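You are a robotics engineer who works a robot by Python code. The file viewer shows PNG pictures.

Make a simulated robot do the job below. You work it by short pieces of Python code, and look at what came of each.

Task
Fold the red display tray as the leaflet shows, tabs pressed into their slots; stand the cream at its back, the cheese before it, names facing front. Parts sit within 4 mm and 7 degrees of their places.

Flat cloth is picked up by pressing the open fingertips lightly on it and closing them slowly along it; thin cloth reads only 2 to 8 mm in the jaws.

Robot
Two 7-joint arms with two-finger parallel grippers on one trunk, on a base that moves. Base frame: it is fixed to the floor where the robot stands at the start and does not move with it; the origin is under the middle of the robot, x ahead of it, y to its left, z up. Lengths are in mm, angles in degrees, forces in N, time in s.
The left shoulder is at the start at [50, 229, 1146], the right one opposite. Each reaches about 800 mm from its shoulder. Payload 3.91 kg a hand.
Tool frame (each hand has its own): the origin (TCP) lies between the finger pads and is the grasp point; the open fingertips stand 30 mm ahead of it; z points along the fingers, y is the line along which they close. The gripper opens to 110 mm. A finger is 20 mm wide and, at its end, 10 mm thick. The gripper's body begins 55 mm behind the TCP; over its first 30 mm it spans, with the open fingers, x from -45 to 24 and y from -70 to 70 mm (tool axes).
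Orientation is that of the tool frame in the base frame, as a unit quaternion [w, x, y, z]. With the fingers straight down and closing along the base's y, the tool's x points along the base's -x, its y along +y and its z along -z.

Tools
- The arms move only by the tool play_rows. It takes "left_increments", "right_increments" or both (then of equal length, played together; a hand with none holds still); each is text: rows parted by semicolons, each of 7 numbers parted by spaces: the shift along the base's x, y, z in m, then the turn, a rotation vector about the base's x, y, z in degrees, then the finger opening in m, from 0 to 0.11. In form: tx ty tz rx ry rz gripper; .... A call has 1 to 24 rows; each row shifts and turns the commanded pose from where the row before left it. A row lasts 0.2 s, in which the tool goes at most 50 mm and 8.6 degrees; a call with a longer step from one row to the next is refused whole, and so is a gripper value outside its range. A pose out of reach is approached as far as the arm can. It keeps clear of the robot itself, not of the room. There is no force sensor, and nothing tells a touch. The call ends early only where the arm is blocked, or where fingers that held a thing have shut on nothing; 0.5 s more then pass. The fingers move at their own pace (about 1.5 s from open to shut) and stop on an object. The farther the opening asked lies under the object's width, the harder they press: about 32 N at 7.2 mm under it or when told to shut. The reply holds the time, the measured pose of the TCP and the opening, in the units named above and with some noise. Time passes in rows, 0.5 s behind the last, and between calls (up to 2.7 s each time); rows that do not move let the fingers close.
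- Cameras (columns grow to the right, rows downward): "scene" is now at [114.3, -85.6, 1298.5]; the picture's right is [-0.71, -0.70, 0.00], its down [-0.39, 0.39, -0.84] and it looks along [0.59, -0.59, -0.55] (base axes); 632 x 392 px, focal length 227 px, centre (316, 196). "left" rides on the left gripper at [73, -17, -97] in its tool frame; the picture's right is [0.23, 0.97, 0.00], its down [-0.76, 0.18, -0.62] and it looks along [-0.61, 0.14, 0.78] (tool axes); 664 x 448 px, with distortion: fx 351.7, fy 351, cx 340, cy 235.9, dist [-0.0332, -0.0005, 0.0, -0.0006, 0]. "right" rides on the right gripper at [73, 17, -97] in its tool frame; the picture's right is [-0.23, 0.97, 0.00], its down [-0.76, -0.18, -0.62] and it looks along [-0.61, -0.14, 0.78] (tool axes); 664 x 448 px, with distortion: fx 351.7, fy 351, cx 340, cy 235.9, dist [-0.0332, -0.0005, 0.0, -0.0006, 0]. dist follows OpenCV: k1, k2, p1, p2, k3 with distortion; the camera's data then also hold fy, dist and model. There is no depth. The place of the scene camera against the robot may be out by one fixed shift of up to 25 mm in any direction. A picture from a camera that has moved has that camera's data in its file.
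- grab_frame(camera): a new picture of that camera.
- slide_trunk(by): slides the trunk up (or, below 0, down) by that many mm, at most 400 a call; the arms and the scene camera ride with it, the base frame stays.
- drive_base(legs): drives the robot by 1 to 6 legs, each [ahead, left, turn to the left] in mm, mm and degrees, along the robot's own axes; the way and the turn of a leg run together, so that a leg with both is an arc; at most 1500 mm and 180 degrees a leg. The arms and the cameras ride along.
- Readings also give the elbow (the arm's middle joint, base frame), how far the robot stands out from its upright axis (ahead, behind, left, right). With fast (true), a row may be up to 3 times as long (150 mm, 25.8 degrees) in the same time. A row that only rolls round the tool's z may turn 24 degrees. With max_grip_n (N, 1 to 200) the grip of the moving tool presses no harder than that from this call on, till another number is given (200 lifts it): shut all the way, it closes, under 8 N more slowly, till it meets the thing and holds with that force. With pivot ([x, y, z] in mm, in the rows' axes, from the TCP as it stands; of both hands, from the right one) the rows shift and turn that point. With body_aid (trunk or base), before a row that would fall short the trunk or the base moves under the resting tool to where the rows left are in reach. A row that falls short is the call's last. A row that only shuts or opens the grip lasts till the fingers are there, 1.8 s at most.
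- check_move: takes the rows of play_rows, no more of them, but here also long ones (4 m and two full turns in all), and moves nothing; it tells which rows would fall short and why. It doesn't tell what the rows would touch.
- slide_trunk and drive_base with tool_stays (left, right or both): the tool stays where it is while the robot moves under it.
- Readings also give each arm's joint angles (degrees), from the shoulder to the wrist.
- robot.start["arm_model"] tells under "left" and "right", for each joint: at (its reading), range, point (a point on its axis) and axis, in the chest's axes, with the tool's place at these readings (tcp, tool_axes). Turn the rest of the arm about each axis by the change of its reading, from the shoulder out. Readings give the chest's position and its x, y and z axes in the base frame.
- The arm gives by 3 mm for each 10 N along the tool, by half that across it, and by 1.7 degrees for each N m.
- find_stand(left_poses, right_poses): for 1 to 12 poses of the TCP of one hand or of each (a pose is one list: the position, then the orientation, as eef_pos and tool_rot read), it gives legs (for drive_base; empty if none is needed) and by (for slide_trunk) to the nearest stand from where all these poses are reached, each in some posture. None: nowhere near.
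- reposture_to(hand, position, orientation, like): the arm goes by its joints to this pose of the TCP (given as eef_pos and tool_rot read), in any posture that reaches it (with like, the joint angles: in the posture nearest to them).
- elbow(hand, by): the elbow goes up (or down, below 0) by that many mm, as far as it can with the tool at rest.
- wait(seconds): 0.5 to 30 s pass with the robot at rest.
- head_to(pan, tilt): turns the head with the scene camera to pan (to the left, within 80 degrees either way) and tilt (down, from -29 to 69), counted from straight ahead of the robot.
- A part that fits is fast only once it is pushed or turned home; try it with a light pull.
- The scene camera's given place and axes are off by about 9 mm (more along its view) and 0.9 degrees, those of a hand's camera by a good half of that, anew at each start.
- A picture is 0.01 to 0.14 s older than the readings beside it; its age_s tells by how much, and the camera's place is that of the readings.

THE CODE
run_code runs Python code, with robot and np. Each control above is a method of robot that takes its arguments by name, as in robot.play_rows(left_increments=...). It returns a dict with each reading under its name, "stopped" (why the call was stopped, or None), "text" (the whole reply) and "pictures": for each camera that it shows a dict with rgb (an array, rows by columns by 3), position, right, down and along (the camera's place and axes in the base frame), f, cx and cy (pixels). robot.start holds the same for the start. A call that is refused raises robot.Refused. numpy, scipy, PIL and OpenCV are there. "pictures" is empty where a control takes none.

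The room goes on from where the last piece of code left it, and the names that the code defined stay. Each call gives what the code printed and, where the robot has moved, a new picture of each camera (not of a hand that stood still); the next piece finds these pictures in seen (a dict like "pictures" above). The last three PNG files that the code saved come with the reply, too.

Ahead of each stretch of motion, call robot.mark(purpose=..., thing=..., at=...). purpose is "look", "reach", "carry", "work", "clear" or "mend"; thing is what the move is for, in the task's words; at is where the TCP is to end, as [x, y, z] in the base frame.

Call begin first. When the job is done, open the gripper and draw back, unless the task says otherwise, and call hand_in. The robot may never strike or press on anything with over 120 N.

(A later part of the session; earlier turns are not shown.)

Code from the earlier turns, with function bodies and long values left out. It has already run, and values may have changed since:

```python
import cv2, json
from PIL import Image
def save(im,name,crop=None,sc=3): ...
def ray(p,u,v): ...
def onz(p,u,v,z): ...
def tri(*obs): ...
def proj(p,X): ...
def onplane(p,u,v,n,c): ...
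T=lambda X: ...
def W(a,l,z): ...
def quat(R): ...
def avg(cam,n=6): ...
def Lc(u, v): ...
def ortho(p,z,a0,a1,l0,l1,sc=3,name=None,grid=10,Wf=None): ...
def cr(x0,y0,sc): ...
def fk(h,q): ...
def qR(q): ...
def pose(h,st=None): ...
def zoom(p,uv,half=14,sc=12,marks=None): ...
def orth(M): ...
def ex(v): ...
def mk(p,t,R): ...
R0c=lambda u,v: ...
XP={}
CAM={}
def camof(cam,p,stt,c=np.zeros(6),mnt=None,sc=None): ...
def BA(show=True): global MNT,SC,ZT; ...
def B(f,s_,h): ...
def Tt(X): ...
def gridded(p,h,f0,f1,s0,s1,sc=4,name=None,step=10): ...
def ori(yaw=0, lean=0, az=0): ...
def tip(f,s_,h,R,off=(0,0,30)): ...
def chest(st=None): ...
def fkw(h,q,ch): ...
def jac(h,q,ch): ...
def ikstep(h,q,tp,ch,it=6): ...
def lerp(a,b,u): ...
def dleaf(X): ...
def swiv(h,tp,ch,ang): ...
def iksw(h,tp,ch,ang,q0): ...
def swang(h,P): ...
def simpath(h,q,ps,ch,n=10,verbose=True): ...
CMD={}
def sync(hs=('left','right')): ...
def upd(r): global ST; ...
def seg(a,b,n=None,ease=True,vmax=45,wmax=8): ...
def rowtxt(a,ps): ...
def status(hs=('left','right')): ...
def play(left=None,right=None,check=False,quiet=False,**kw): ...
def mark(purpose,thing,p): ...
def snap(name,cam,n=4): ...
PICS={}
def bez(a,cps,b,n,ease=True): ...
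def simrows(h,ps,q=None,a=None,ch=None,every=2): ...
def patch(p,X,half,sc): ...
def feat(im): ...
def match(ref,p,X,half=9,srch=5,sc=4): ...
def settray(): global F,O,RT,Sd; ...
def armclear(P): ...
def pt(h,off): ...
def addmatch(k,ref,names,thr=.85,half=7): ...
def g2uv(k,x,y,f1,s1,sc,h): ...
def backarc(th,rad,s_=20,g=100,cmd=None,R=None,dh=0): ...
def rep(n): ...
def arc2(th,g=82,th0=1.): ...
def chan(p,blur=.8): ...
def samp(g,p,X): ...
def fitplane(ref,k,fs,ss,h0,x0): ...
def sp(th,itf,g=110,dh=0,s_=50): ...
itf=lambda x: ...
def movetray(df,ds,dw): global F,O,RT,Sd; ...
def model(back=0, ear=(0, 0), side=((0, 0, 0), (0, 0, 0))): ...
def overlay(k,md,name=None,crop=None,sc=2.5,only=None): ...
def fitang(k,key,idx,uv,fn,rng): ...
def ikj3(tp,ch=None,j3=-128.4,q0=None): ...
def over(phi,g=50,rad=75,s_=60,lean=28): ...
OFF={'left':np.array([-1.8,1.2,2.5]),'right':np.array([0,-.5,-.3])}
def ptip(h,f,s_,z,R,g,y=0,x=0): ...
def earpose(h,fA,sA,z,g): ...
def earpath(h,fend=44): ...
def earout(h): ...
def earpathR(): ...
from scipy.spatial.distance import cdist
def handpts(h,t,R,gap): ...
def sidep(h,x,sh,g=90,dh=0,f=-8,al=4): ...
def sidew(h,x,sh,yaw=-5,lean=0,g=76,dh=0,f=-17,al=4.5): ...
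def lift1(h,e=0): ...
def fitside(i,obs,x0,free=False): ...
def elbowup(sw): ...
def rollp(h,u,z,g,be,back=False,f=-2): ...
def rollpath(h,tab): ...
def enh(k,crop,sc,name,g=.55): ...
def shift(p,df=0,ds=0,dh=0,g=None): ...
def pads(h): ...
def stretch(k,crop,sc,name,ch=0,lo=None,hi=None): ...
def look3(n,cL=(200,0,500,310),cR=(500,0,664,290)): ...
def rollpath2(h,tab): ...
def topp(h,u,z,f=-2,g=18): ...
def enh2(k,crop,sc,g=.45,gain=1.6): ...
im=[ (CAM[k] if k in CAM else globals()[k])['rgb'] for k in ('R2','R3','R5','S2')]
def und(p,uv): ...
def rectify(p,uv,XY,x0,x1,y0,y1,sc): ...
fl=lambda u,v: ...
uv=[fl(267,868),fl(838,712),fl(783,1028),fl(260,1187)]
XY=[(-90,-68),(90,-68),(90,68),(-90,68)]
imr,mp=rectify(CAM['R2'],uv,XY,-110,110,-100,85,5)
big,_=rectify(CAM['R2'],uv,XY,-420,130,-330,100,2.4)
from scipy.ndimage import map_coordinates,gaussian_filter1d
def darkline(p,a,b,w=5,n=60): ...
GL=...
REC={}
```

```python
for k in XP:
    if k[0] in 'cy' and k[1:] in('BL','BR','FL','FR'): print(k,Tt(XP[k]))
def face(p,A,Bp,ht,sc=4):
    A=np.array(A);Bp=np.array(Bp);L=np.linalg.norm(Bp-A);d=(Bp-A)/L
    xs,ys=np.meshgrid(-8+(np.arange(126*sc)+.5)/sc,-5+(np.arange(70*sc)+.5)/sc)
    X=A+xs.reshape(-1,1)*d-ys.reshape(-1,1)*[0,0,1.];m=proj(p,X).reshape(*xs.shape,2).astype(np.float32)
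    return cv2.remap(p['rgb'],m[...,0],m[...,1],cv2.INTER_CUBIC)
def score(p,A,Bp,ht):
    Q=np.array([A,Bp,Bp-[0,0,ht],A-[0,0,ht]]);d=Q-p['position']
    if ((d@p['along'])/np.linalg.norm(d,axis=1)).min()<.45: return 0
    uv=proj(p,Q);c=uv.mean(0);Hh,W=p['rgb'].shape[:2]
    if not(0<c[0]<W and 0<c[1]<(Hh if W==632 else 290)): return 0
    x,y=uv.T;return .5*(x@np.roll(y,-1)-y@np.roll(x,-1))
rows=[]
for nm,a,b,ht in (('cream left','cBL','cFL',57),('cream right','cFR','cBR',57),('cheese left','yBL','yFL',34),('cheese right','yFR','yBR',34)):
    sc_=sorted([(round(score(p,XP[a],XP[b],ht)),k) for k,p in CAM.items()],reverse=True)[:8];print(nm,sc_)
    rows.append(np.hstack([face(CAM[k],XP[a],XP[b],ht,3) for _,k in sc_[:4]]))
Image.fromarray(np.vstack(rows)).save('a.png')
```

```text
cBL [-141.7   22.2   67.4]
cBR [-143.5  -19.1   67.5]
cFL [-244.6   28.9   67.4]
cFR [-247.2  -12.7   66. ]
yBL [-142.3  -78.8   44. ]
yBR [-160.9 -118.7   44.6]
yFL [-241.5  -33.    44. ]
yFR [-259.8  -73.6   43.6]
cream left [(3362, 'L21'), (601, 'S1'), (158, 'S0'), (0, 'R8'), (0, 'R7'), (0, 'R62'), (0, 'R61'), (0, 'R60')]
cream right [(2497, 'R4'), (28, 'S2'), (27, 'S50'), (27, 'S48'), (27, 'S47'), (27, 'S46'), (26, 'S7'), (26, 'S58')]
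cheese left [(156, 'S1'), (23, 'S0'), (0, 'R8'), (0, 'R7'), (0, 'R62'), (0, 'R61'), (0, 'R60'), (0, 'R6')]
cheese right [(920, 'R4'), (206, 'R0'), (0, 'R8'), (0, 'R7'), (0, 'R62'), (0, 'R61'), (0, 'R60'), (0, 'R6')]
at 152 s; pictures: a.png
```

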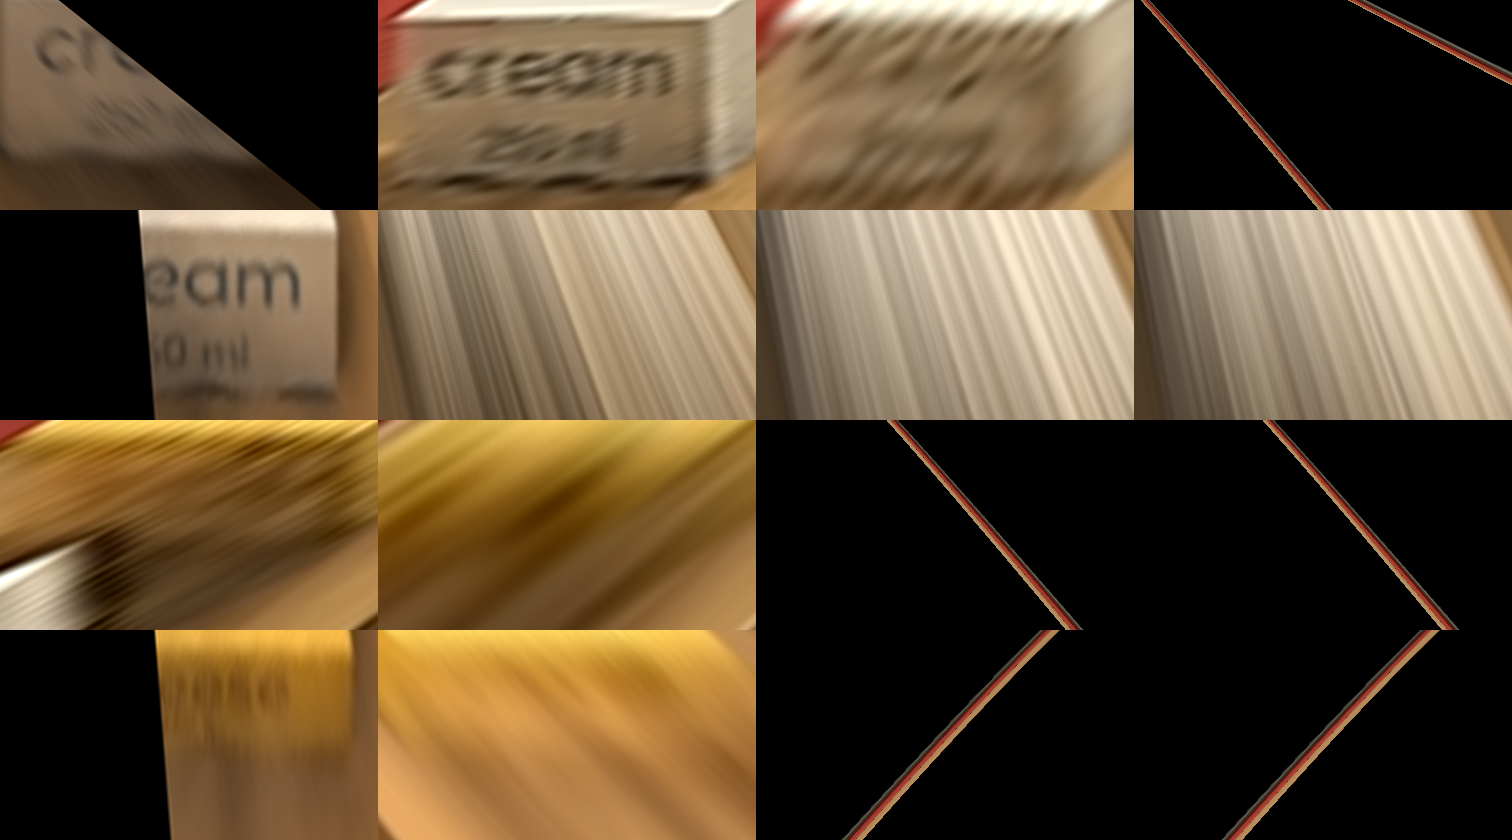

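```python
t,R=pose('right');cc=cr(210,0,4)
def toolray(k,uv):
    o,d=ray(CAM[k],*uv);return (o-t)@R,d@R
for uv in ((630,625),(655,880),(703,1222)):
    o,d=toolray('R62',cc(*uv));print('pad',(o+d*(10-o[0])/d[0]).round(1))
for uv in ((428,668),(400,1240)):
    o,d=toolray('R62',cc(*uv));print('pad2',(o+d*(-9-o[1])/d[1]).round(1))
for uv in ((745,630),(772,752),(823,752),(862,890),(905,990),(945,1150)):
    o,d=toolray('R62',cc(*uv));print([(o+d*(x-o[0])/d[0]).round(1) for x in(10,13)])
def boxc(n): 
    P=np.array([Tt(XP[n+k]) for k in('BL','BR','FL','FR')]);d=P[0]+P[1]-P[2]-P[3];return P.mean(0),np.degrees(np.arctan2(d[1],d[0]))
cC,wC=boxc('c');cY,wY=boxc('y');print(cC,wC,cY,wY)
for w in (wY,wY+180):
    p=ptip('left',cY[0],cY[1],24,ori(w,0,0),66);print('cheese clearance',w,dleaf(handpts('left',*p)).min())
# right park: view of tray
def camat(h,p):
    k='R62' if h=='right' else 'L62';t0,R0_=pose(h,PICS[k][2]);c=dict(CAM[k]);M=p[1]@R0_.T
    c['position']=p[0]+M@(np.array(c['position'])-t0)
    for a in('right','down','along'): c[a]=M@np.array(c[a])
    return c
TP=[B(*x) for x in((-66,90,3),(-66,-90,3),(66,90,3),(66,-90,3),(53,-52,57),(53,52,57),(-52,-55,35),(-52,55,35),(75,-71,104),(75,71,104))]
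for f_,s_,z_,be in((10,-215,120,25),(10,-190,110,30),(20,-190,130,30),(0,-200,130,35)):
    p=ptip('right',f_,s_,z_,ori(0,be,-90),60);c=camat('right',p)
    lp=ptip('left',32,0,40,ori(90,0,0),50);lp2=ptip('left',-30,0,120,ori(90,0,0),50)
    print((f_,s_,z_,be),Tt(c['position']),proj(c,TP).round().astype(int).tolist(),[round(cdist(handpts('right',*p),handpts('left',*x)).min()) for x in(lp,lp2)],dleaf(handpts('right',*p)).min().round())
```

```text
pad [10.  10.1 29. ]
pad [ 10.    9.3 -12.1]
pad [ 10.    9.4 -44. ]
pad2 [12.1 -9.  24.6]
pad2 [  6.7  -9.  -39.1]
[array([10. , 20.3, 23.2]), array([13. , 20. , 17.4])]
[array([10. , 19.7,  1.9]), array([13. , 19.4, -2.9])]
[array([10. , 23.5,  0.5]), array([13. , 23. , -4.3])]
[array([ 10. ,  23.1, -17.6]), array([ 13. ,  22.6, -21.4])]
[array([ 10. ,  23.7, -28.2]), array([ 13. ,  23.2, -31.5])]
[array([ 10. ,  23. , -41.6]), array([ 13. ,  22.6, -44.2])]
[-194.3    4.8   67.1] -3.63248405283226 [-201.2  -76.    44. ] -24.6846769431813
cheese clearance -24.6846769431813 13.854230406491281
cheese clearance 155.3153230568187 11.870383291981089
(10, -215, 120, 25) [ -60.3 -255.1  237.7] [[614, -117], [416, -71], [586, 64], [432, 129], [521, 113], [619, 69], [499, -63], [622, -95], [554, 173], [691, 101]] [81, 98] 60.0
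(10, -190, 110, 30) [ -60.3 -240.3  223.7] [[564, -106], [369, -59], [547, 73], [398, 145], [486, 127], [579, 79], [454, -51], [574, -84], [523, 188], [650, 109]] [62, 84] 59.0
(20, -190, 130, 30) [ -50.3 -240.3  243.7] [[541, -116], [348, -73], [529, 60], [382, 128], [464, 108], [557, 63], [429, -66], [548, -96], [498, 165], [626, 91]] [54, 82] 69.0
(0, -200, 130, 35) [ -70.3 -260.   238.9] [[512, -78], [346, -32], [506, 78], [378, 147], [456, 128], [534, 83], [420, -26], [521, -57], [491, 180], [595, 108]] [70, 100] 52.0
at 152 s; pictures: none, as the robot has not moved
```

```python
cL,cR=CMD['left'],CMD['right']
park=ptip('right',10,-195,120,ori(0,28,-75),60)
pr=bez(cR,[shift(cR,0,0,60)[0]],park,10)
hov=ptip('left',cC[0],cC[1],92,ori(wC,0,0),66)
pl=bez(cL,[shift(cL,0,0,70)[0],shift(hov,20,10,25)[0]],hov,10)
pl[0]=(pl[0][0],pl[0][1],18);pr[0]=(pr[0][0],pr[0][1],18);pl[1]=(pl[1][0],pl[1][1],18);pr[1]=(pr[1][0],pr[1][1],18)
q=simrows('right',pr);q=simrows('left',pl,every=1)
print(play(left=pl,right=pr,check=True))
print([ (j['range']) for j in robot.start['arm_model']['left']['joints']] if 'joints' in robot.start['arm_model']['left'] else robot.start['arm_model']['left'])
print(proj(camat('right',park),TP).round())
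```

```text
[ -2.  -95.   63.7] [ 101.    21.  -123.1   88.8  -74.3   59.3 -125.3] sw 61 [ 70.4  80.2  -0.  -13.6  -2.6]
  [   0.2 -114.8   91.3] [ 101.6   28.5 -119.5   89.3  -68.7   60.8 -133.9] sw 65 [ 81.3  54.5  -0.1 -18.2  -3.4]
  [   3.8 -144.4  107. ] [ 100.3   35.6 -116.3   87.4  -62.8   63.1 -144. ] sw 69 [ 80.4  58.   -0.1 -18.2  -3.4]
  [   7.7 -176.4  116.1] [  97.8   41.  -113.1   83.   -56.6   66.7 -154.5] sw 72 [ 72.5  68.3  -0.1 -18.2  -3.4]
  [  10.  -194.4  119.5] [  96.    43.2 -111.4   79.6  -53.1   69.3 -160.2] sw 74 [66.8 74.4 -0.  -6.4 -1.2]
right min [ 64.   53.9  -0.1 -18.2  -3.4] q [  96.    43.2 -111.4   79.6  -53.1   69.3 -160.2] sw 74
  [-1.5 94.4 52.2] [  98.1   24.2 -120.3   94.1  -83.6   62.8 -108.5] sw 65 [252.9 228.6  -0.  -10.3  -0.2]
  [-12.1  89.4  70.6] [ 100.4   24.5 -119.5   97.2  -82.8   64.2 -106.7] sw 66 [244.5 220.3  -0.1 -21.8  -0.3]
  [-34.6  78.9  86.2] [ 102.7   24.2 -118.7  102.   -82.6   65.  -102.4] sw 66 [227.4 199.   -0.1 -29.3  -0.4]
  [-59.8  66.9  95.5] [ 104.2   23.1 -118.   106.6  -82.9   65.3  -97.4] sw 66 [208.9 177.5  -0.1 -29.4  -0.4]
  [-86.   54.5 100.9] [ 105.2   21.3 -117.2  110.6  -83.4   65.2  -92.2] sw 66 [191.3 158.2  -0.1 -29.5  -0.4]
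  [-112.5   42.   103.6] [ 105.8   19.  -116.5  114.1  -84.    64.9  -86.7] sw 65 [175.2 141.9  -0.1 -29.5  -0.4]
  [-139.1   29.3  103.7] [ 106.    16.  -115.7  117.1  -84.9   64.4  -81.1] sw 65 [161.4 127.2  -0.1 -29.5  -0.4]
  [-165.6   16.7  100.7] [ 105.8   12.4 -115.1  119.4  -86.2   63.9  -75.3] sw 65 [150.4 113.3  -0.1 -29.4  -0.4]
  [-184.8    7.4   95. ] [ 105.2    9.4 -114.9  120.5  -87.6   63.3  -71. ] sw 65 [143.9 102.9  -0.  -22.1  -0.3]
  [-192.5    3.6   89.5] [ 104.5    7.9 -115.2  120.7  -88.7   62.9  -69.1] sw 65 [141.   98.6  -0.  -10.2  -0.2]
left min [141.   98.6  -0.1 -29.5  -0.4] q [ 104.5    7.9 -115.2  120.7  -88.7   62.9  -69.1] sw 65
every row is in reach
{'at': [118.94, 1.38, -87.44, 73.63, -62.77, 100.65, -104.47], 'range': [[-66.0, 170.0], [-23.0, 147.0], [-147.0, 147.0], [2.0, 144.0], [-164.0, 164.0], [-115.0, 115.0], [-172.0, 172.0]], 'point': [[50.0, 164.6, 0.0], [50.0, 229.0, 0.0], [131.4, 231.2, 45.0], [321.2, 216.5, 151.0], [361.6, 131.2, 177.7], [411.8, -62.9, 215.5], [411.8, -62.9, 160.5]], 'axis': [[0.0, -1.0, 0.0], [-0.4839, 0.0, 0.8751], [-0.8749, -0.024, -0.4838], [0.4844, -0.0447, -0.8737], [-0.246, 0.9514, -0.185], [0.9682, 0.2503, 0.0001], [-0.0002, 0.0002, 1.0]], 'slides': [False, False, False, False, False, False, False], 'tcp': [411.8, -62.9, 25.5], 'tool_axes': [[-1.0, -0.0004, -0.0002], [-0.0004, 1.0, -0.0002], [0.0002, -0.0002, -1.0]]}
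[[567. -71.]
 [380. -26.]
 [561.  95.]
 [411. 160.]
 [495. 140.]
 [591.  96.]
 [457. -24.]
 [575. -54.]
 [532. 195.]
 [667. 123.]]
at 152 s; pictures: scene
```

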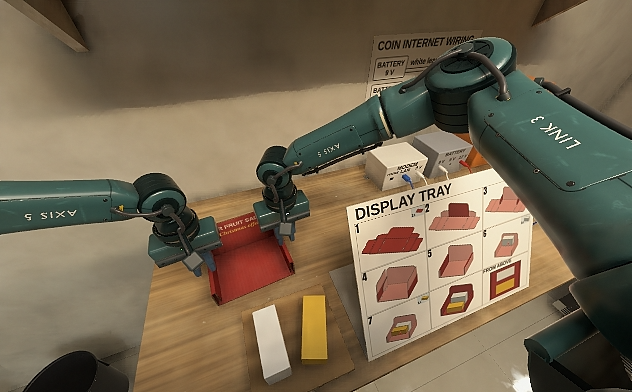

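```python
mark('reach','cream',hov)
play(left=pl,right=pr)
for k,c_ in (('L','left'),('R','right'),('S','scene')): snap(k+'63',c_,10)
md=model(85,(90,90),((90,90,90),(90,90,90)))
enh('R63',(350,0,664,260),4,'a.png',.6)
overlay('R63',md,'b.png',(350,0,664,260),4,only=('back','base','slot'))
overlay('S63',md,'c.png',(185,175,350,315),7,only=('base','back'));
```

```text
left tip [-196.2    3.9   90.9] err [-3.7  0.2  1.4] [ 0.  -0.2  0.2] gap 66.0 q [ 105.2    7.3 -115.7  121.9  -89.1   62.3  -67.3] sw 65 clr 144
right tip [  10.1 -193.9  119.5] err [0.1 0.5 0. ] [ 0.3 -0.1  0. ] gap 60.1 q [  95.1   43.7 -110.    80.2  -54.2   69.4 -159.7] sw 75 clr 66
t 154.2 chest [-469.3   35.4  377.8] stopped None
at 154 s; pictures: scene, right, left, a.png, b.png, c.png
```

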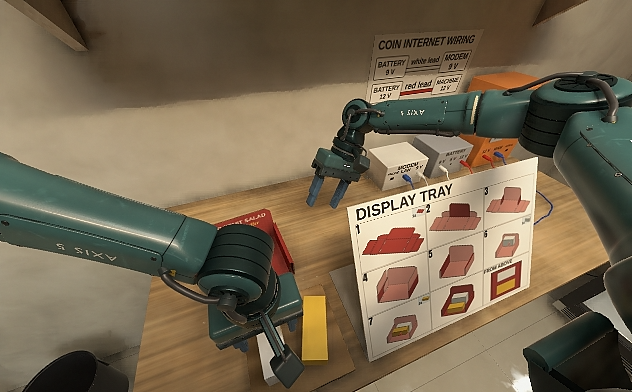

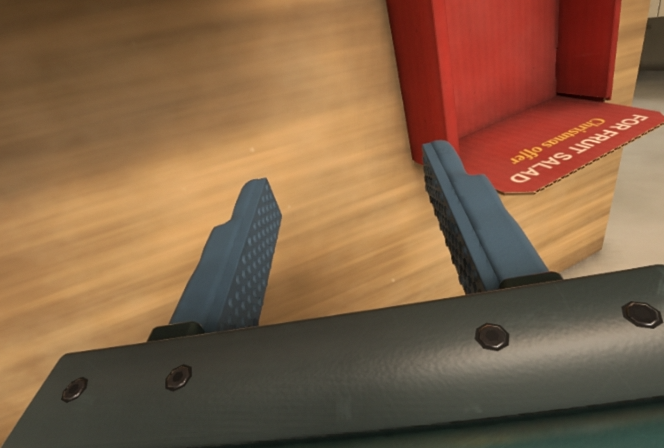

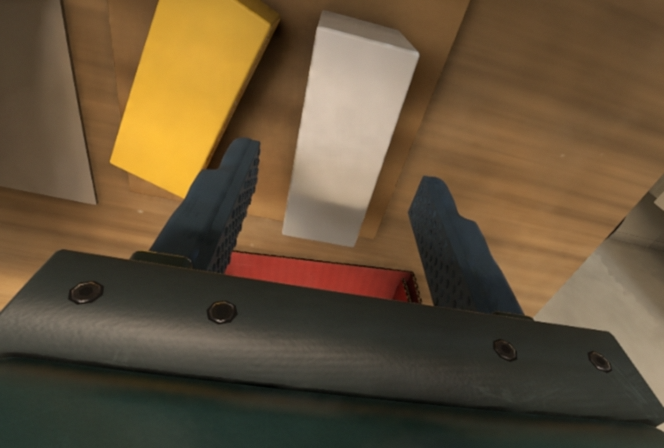

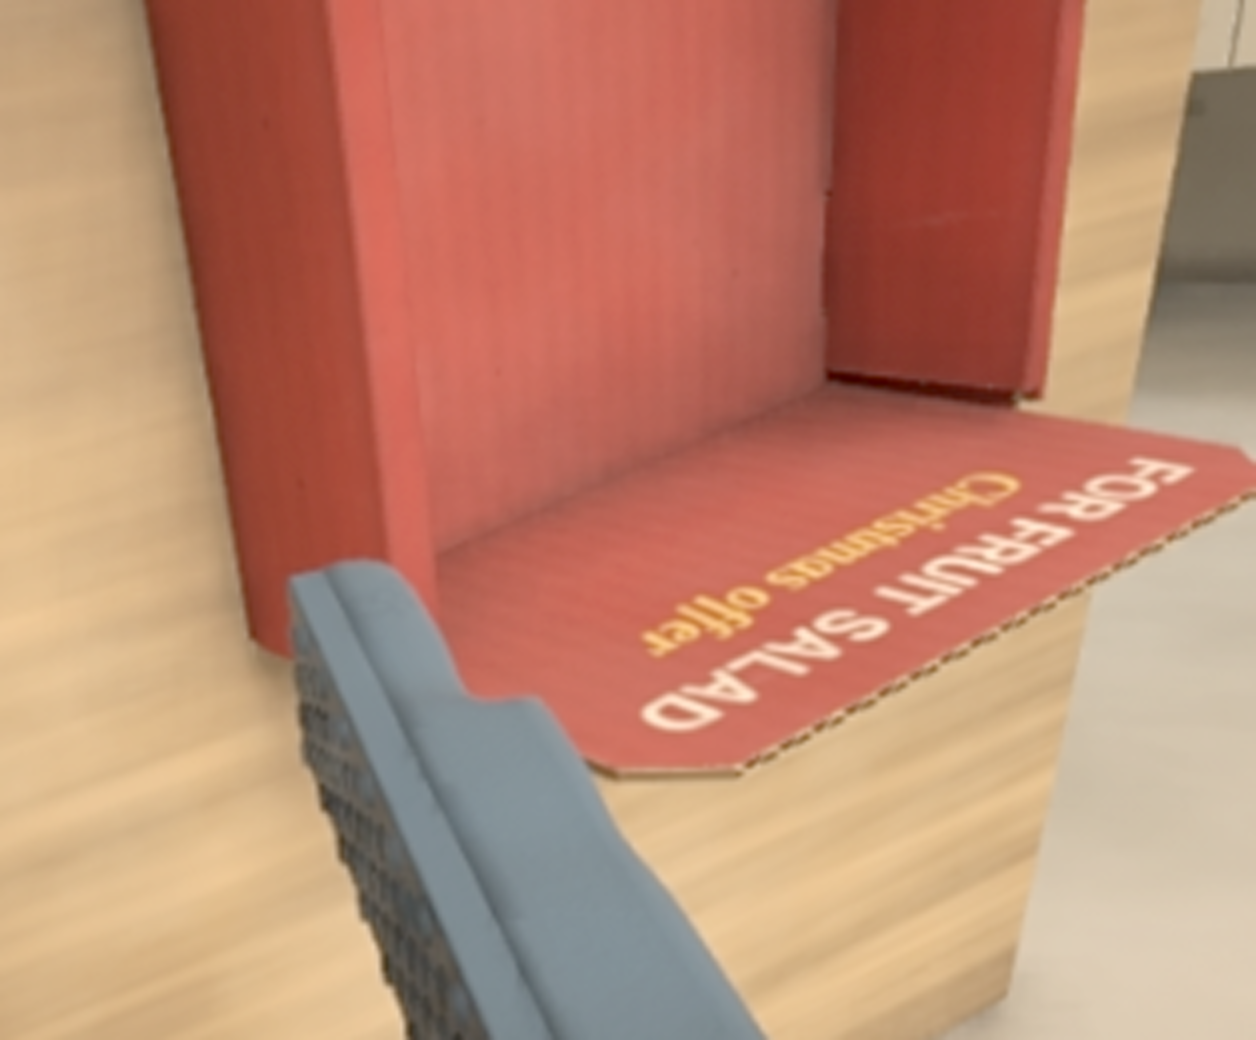

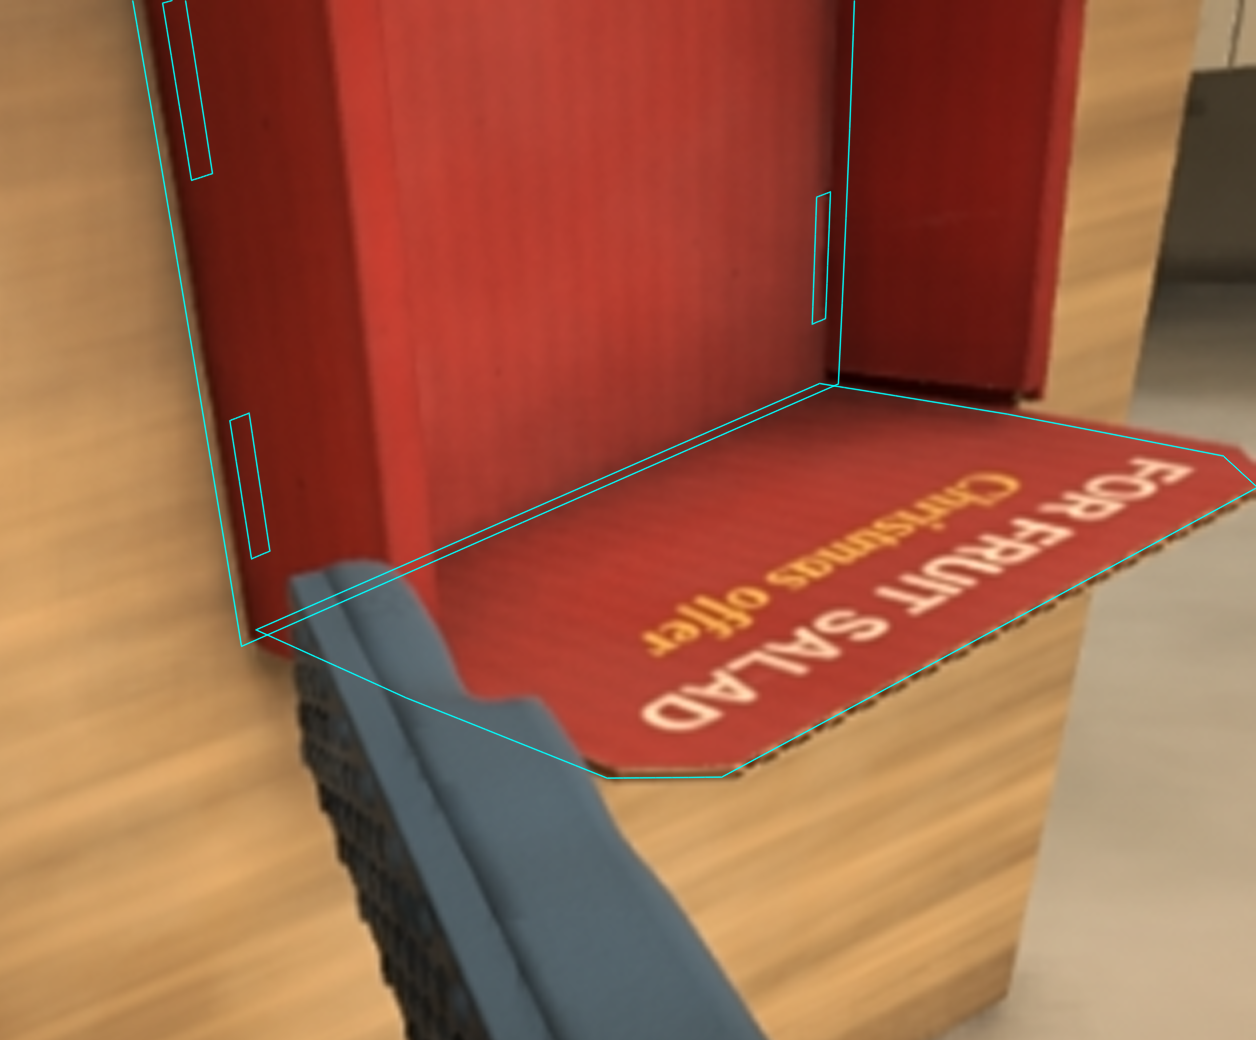

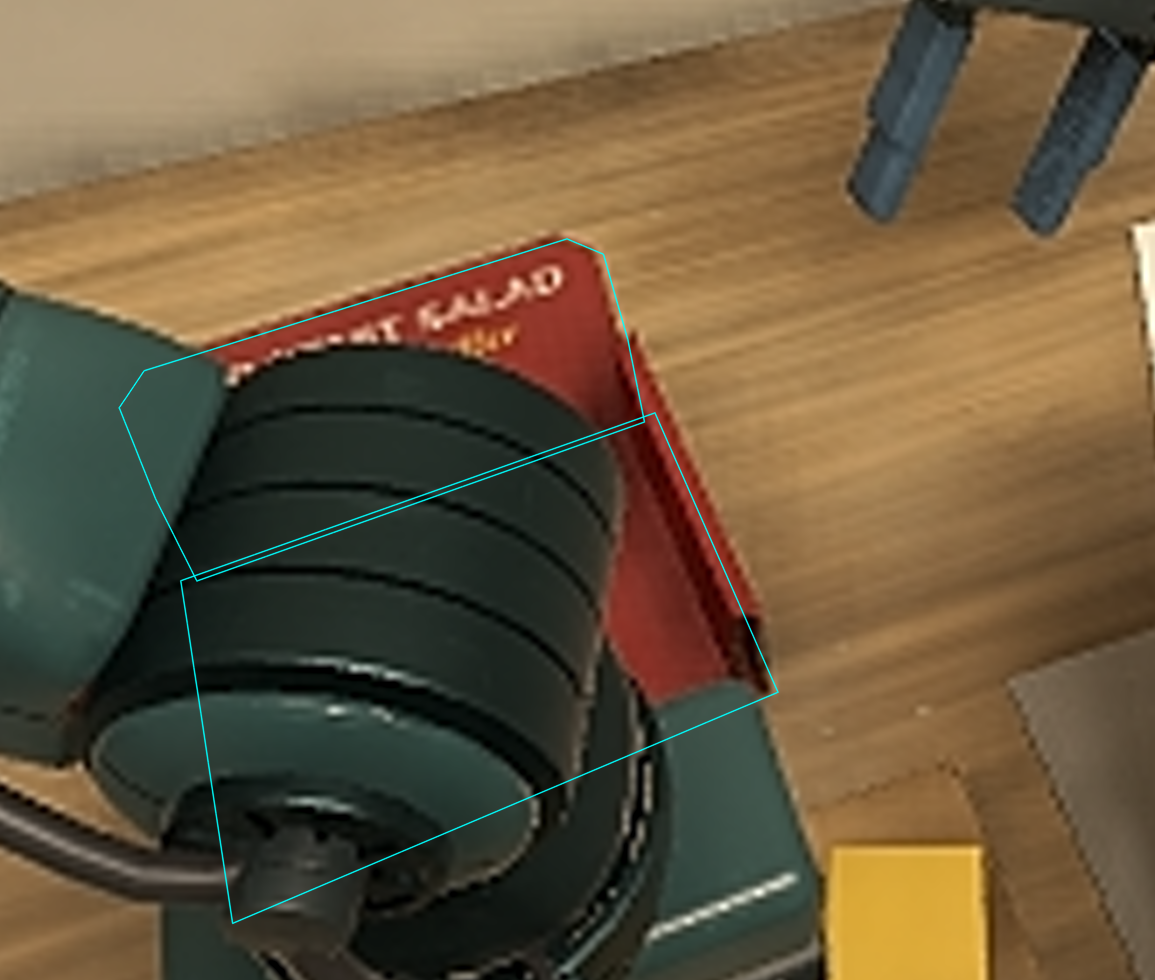

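```python
def boxmd(c,w,L,D,top,ht):
    a=np.radians(w);u=np.array([np.cos(a),np.sin(a),0]);v=np.array([-np.sin(a),np.cos(a),0]);c=np.array([c[0],c[1],top])
    T=np.array([c+u*L/2*i+v*D/2*j for i,j in((1,1),(1,-1),(-1,-1),(-1,1))]);o={'boxtop':T,'boxbot':T-[0,0,ht]}
    for i in range(4): o['boxe%d'%i]=np.array([T[i],T[i]-[0,0,ht]])
    return o
m2=dict(md);m2.update(boxmd(cC,wC,103.5,41.5,67.2,54));m2.update({k+'y':v for k,v in boxmd(cY,wY,109,44.3,44,31).items()})
overlay('L63',m2,'a.png',(90,0,450,320),3.5,only=('box','base','side0'));
enh('L63',(260,0,440,260),5,'b.png',.9)
```

```text
at 154 s; pictures: a.png, b.png
```

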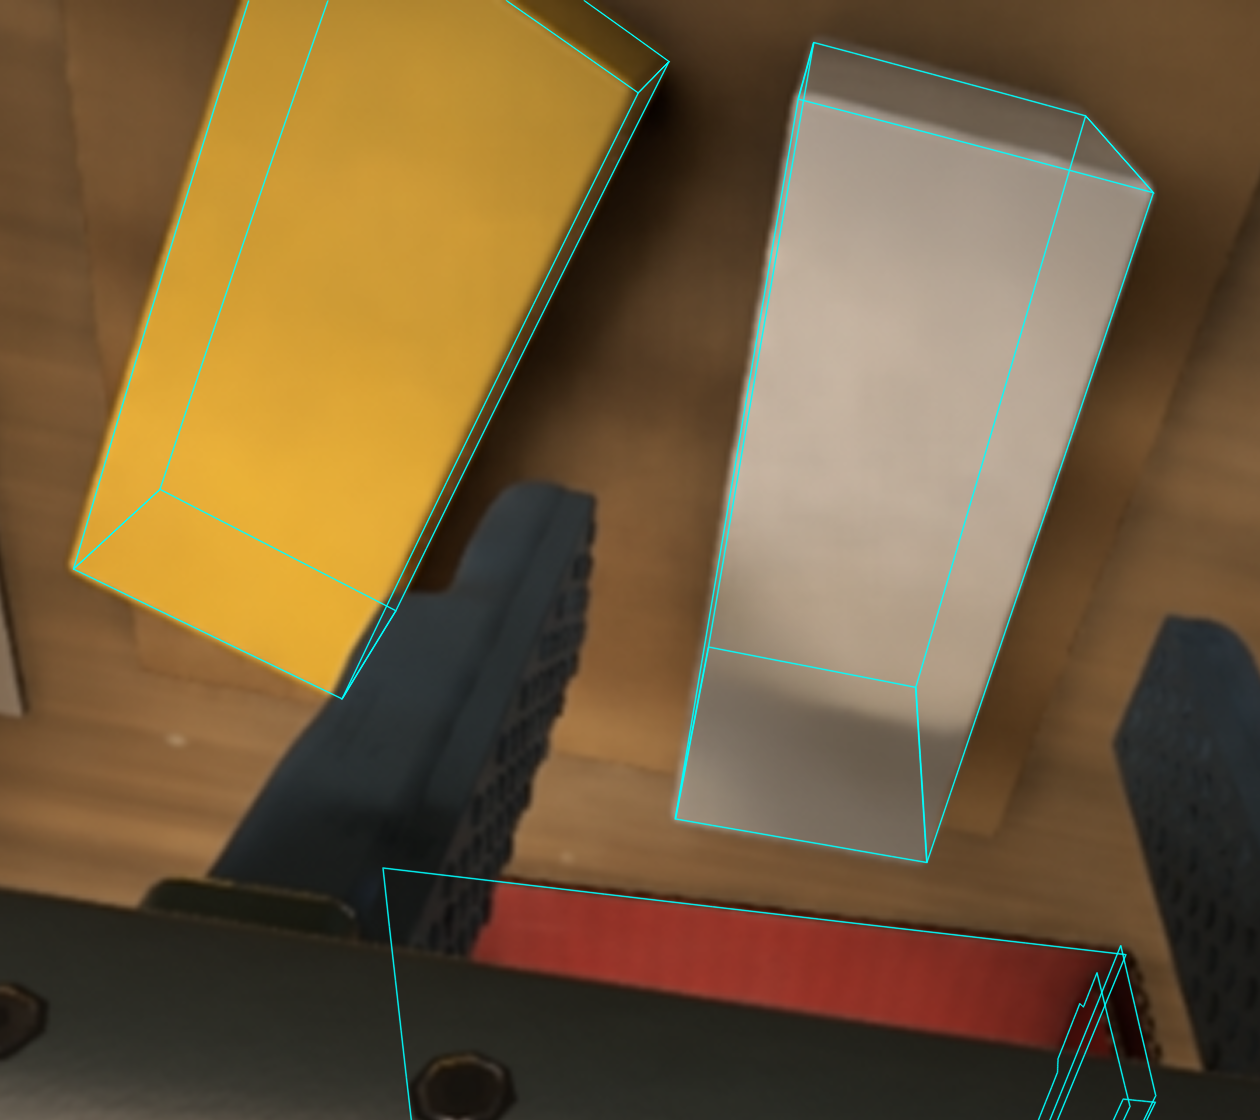

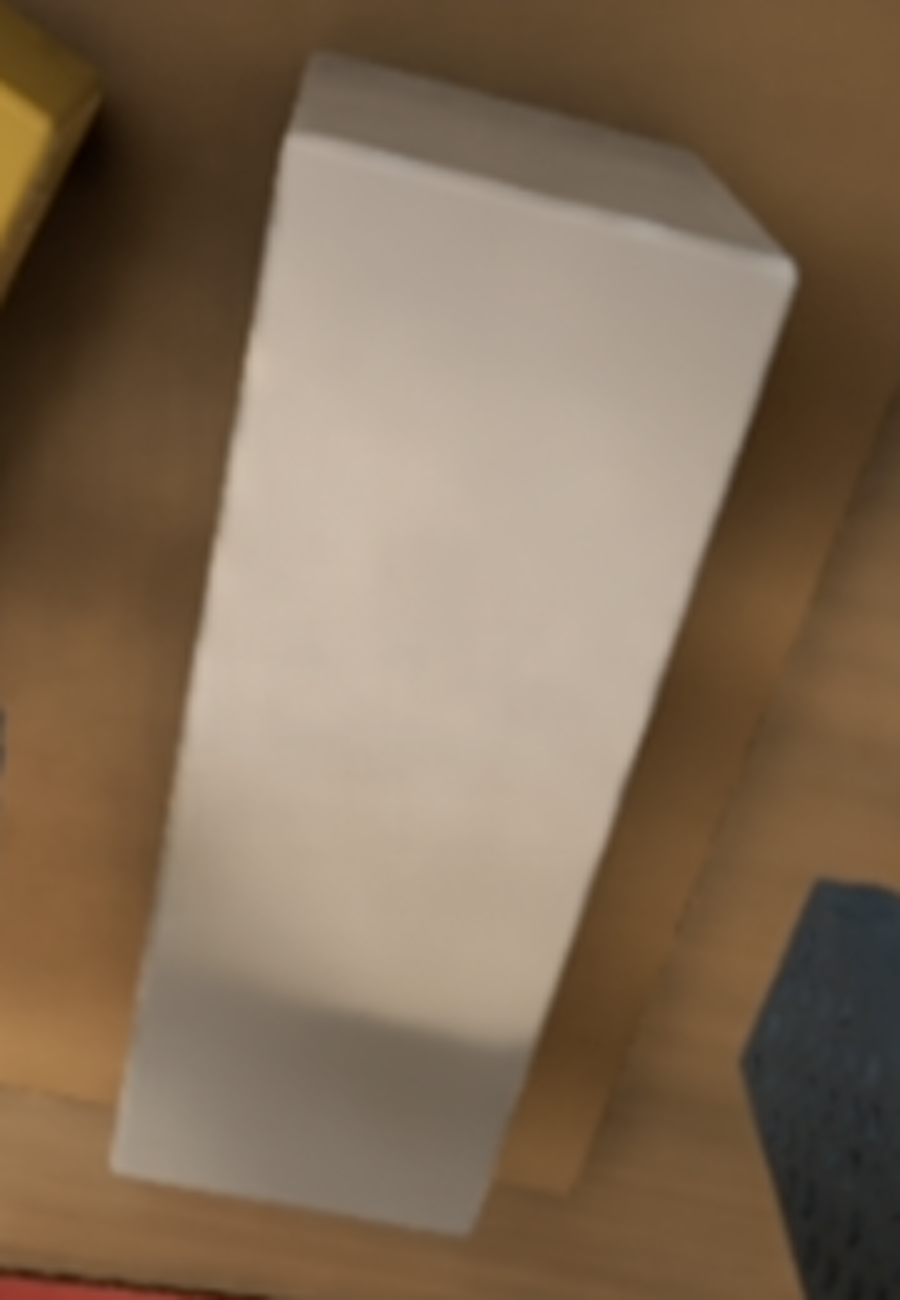

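```python
cC=np.array([-194.7,4.3,67.2]);cY=cY+[-.4,-.9,0]
g0=ptip('left',cC[0]+.8,cC[1]+.3,45.5,ori(wC,0,0),56)
mark('reach','cream',g0)
play(left=seg(CMD['left'],g0,4)+[shift(g0,g=36.5)]);pads('left')
snap('L64','left',6)
m2=boxmd(cC,wC,104,41.5,67.2,56)
overlay('L64',m2,'a.png',(200,0,500,320),3.5);
```

```text
left tip [-193.8    2.6   44.4] err [-1.7 -0.8  1.4] [ 0.1 -0.1  0.1] gap 41.4 q [ 100.1    4.7 -121.2  118.5  -95.7   58.7  -65.7] sw 64 clr 132
t 156.4 chest [-470.    34.5  377.4] stopped None
pad tips [-195.1  -18.    44.3] [-192.5   23.3   44.4]
at 156 s; pictures: scene, left, a.png
```

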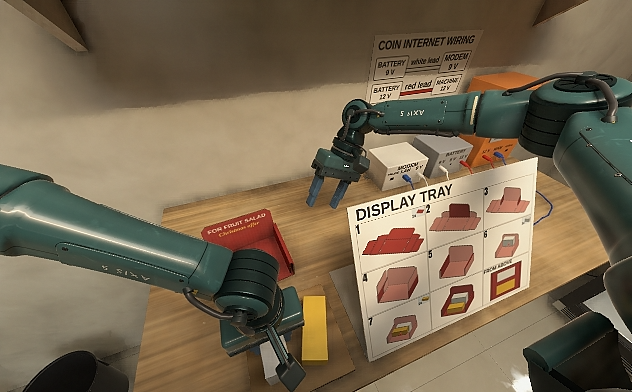

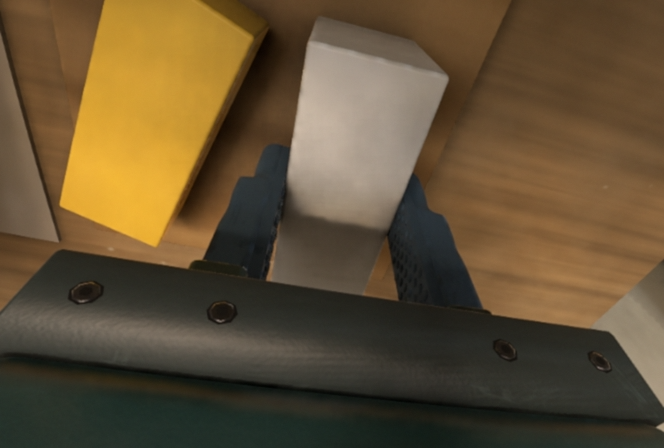

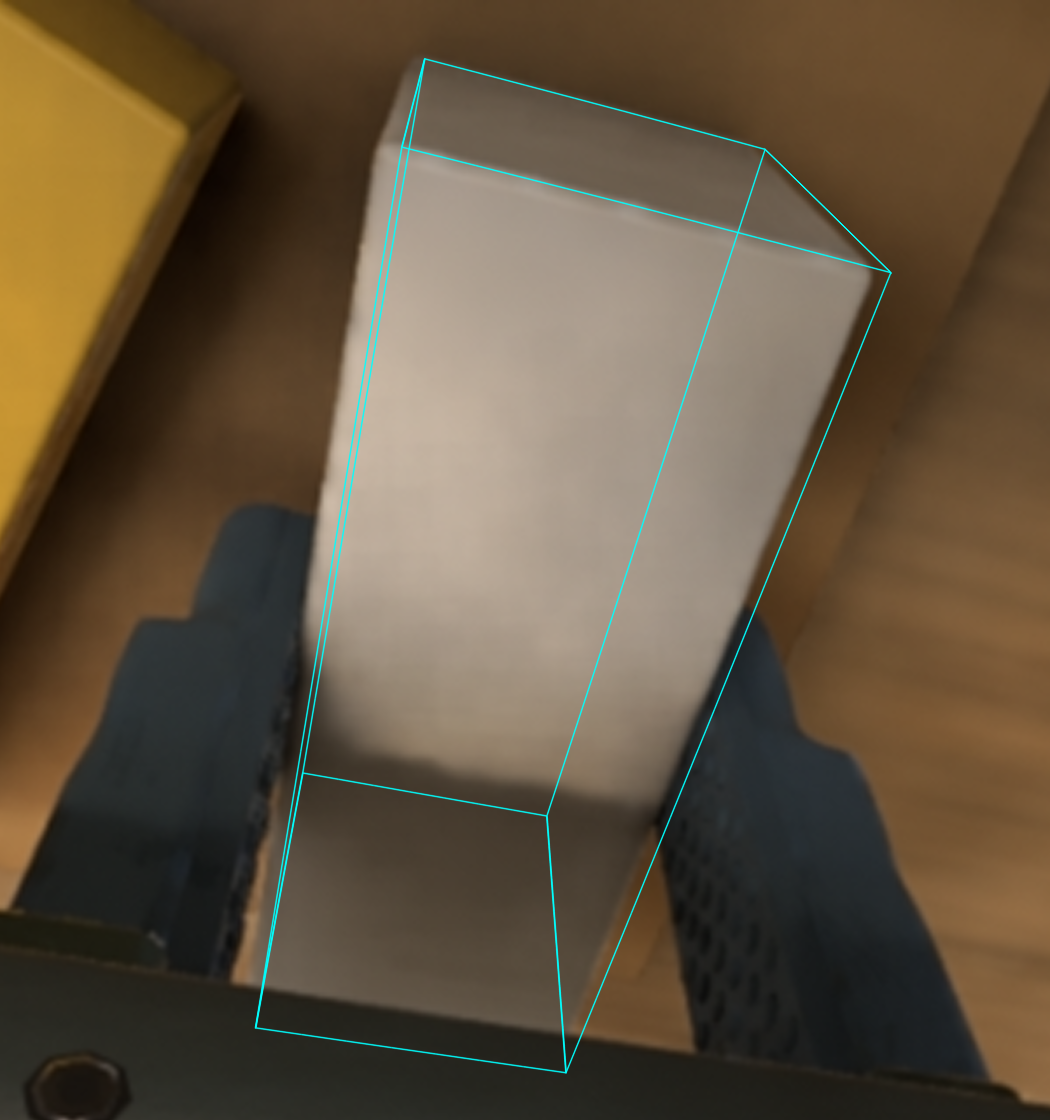

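```python
def path(h,pts,n,w0,w1,r0,r1,g,ease=True):
    # Bezier through tip control points (tray frame), yaw turning evenly from row r0 to row r1
    from math import comb
    pts=np.array(pts,float);m=len(pts)-1;ts=np.linspace(0,1,400)
    X=sum(comb(m,i)*(ts**i*(1-ts)**(m-i))[:,None]*pts[i] for i in range(m+1))
    sl=np.r_[0,np.cumsum(np.linalg.norm(np.diff(X,axis=0),axis=1))];sl/=sl[-1]
    wt=np.ones(n);wt[[0,-1]]=.4;wt[[1,-2]]=.8;u=np.cumsum(wt)/wt.sum();out=[]
    for i,x in enumerate(u):
        p=[np.interp(x,sl,X[:,j]) for j in range(3)];w=np.interp(i+1,(r0,r1),(w0,w1))
        out.append(ptip(h,*p,ori(w,0,0),g[i] if np.ndim(g) else g))
    return out
def desired(h): c=CMD[h];return Tt(c[0]+c[1]@[0,0,30])+OFF[h]
a=desired('left')
ps=path('left',[a,a+[0,0,110],(-90,0,115),(22,1,105),(30,1,45)],16,wC,90,3,14.2,36.5)
q=simrows('left',ps,every=1)
tr_,Rr=pose('right');print(min(cdist(handpts('left',*p),handpts('right',tr_,Rr,60)).min() for p in ps))
print(play(left=ps,check=True))
```

```text
[-191.9    3.4   51.2] [ 101.     5.3 -120.4  118.8  -94.4   59.1  -66.6] sw 64 [132.9  97.9  -0.   -8.2  -0. ]
  [-189.7    3.3   67.4] [ 102.8    6.3 -118.6  119.5  -91.8   60.3  -67.9] sw 64 [135.3  97.8  -0.  -16.4  -0. ]
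  [-182.4    3.    86.5] [ 104.9    7.7 -116.5  119.5  -88.4   61.7  -70.5] sw 64 [137.   98.3  -0.1 -20.4  -0. ]
  [-168.6    2.5  101.5] [ 106.4    9.2 -115.1  118.   -85.3   63.   -66. ] sw 64 [137.8  96.1  -0.1 -20.4  -8.4]
  [-150.1    2.   110.2] [ 107.1   10.4 -114.6  115.3  -82.8   63.9  -62.1] sw 64 [138.1  95.   -0.  -20.4  -8.4]
  [-130.     1.5  113.7] [ 107.2   11.1 -114.8  112.   -81.1   64.4  -58.2] sw 64 [138.9  96.1  -0.  -20.5  -8.4]
  [-109.5    1.   114. ] [ 107.    11.5 -115.2  108.3  -79.8   64.7  -54.1] sw 64 [140.8  83.1  -0.  -20.5  -8.4]
  [-89.1   0.7 112. ] [ 106.4   11.5 -115.9  104.4  -78.7   64.8  -49.8] sw 63 [144.3  73.1  -0.  -20.5  -8.4]
  [-68.9   0.3 108.4] [ 105.7   11.2 -116.6  100.3  -77.7   64.9  -45.5] sw 63 [149.4  71.3  -0.  -20.5  -8.4]
  [-49.    0.1 103.4] [ 104.8   10.7 -117.3   95.9  -76.8   64.8  -41.1] sw 63 [156.1  86.   -0.  -20.5  -8.4]
  [-29.5  -0.1  97. ] [ 103.6    9.9 -118.1   91.4  -75.8   64.7  -36.6] sw 62 [164.1  98.4  -0.  -20.5  -8.4]
  [-10.7  -0.2  89. ] [ 102.2    8.9 -118.9   86.6  -75.    64.6  -32. ] sw 62 [173.1 120.4  -0.  -20.5  -8.4]
  [ 7.  -0.2 78.6] [ 100.5    7.8 -119.7   81.7  -74.2   64.2  -27.3] sw 61 [182.6 147.7  -0.  -20.5  -8.4]
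  [22.  -0.2 64.8] [  98.5    6.4 -120.7   76.9  -73.6   63.6  -22.1] sw 61 [191.4 176.6  -0.  -20.4  -8.4]
  [29.9 -0.2 50.5] [  96.5    5.5 -121.3   73.7  -73.7   62.9  -22.3] sw 61 [196.4 187.3  -0.  -16.3  -1.7]
  [31.8 -0.2 42.5] [  95.4    5.1 -121.6   72.6  -74.    62.5  -22.7] sw 61 [197.7 191.1  -0.   -8.2  -0. ]
left min [132.9  71.3  -0.1 -20.5  -8.4] q [  95.4    5.1 -121.6   72.6  -74.    62.5  -22.7] sw 61
64.28716789202714
every row is in reach
at 156 s; pictures: scene
```

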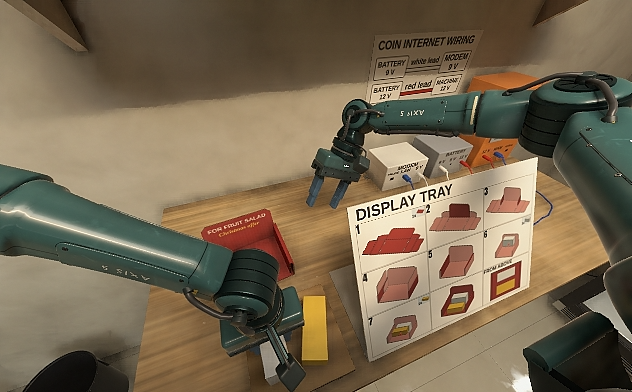

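```python
mark('carry','cream',ptip('left',32,1,36,ori(90,0,0),36.5))
play(left=ps);pads('left')
for k,c_ in (('L','left'),('R','right'),('S','scene')): snap(k+'65',c_,8)
def tray2(back=84.5):
    o={}
    o['floor']=[[-66.5,80,3],[65,80,3],[65,-80,3],[-66.5,-80,3]]
    for i,sg in enumerate((1,-1)):
        o['top%d'%i]=[[-64,sg*81.7,50],[64,sg*81.7,50],[64,sg*87.5,51.5],[68,sg*87.5,51.5],[68,sg*90,51.5],[-68,sg*90,51.5],[-68,sg*87.5,51.5],[-64,sg*87.5,51.5]]
        o['inner%d'%i]=[[-63.5,sg*81.2,49],[63.5,sg*81.2,49],[60.6,sg*80,3.3],[-60.6,sg*80,3.3]]
    o['back']=model(back)['back'];return {k:np.array(v,float) for k,v in o.items()}
def held(h,dx,dtop,L,D,ht):
    t,R=pose(h);c=Tt(t+R@[dx,0,30-dtop]);x=-R[:,0]@RT;w=np.degrees(np.arctan2(x[1],x[0]));print('box top centre',c,'yaw',round(w,1));return boxmd(c,w,L,D,c[2],ht)
m2=tray2();m2.update(held('left',.9,22.8,104,41.5,56))
overlay('L65',m2,'a.png',(0,0,664,330),2);overlay('R65',m2,'b.png',(350,0,664,260),4);overlay('S65',m2,'c.png',(185,175,350,315),7);
```

```text
left tip [29.6  0.4 42.9] err [-2.2  0.6  0.4] [ 0.   0.  -0.1] gap 41.4 q [  95.9    5.4 -121.9   73.5  -74.1   62.1  -22.2] sw 61 clr 196
t 160.0 chest [-471.1   34.   377.6] stopped None
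pad tips [50.3  0.4 42.9] [ 8.9  0.4 42.9]
box top centre [29.6 -0.5 65.7] yaw 89.9
at 160 s; pictures: scene, left, a.png, b.png, c.png
```

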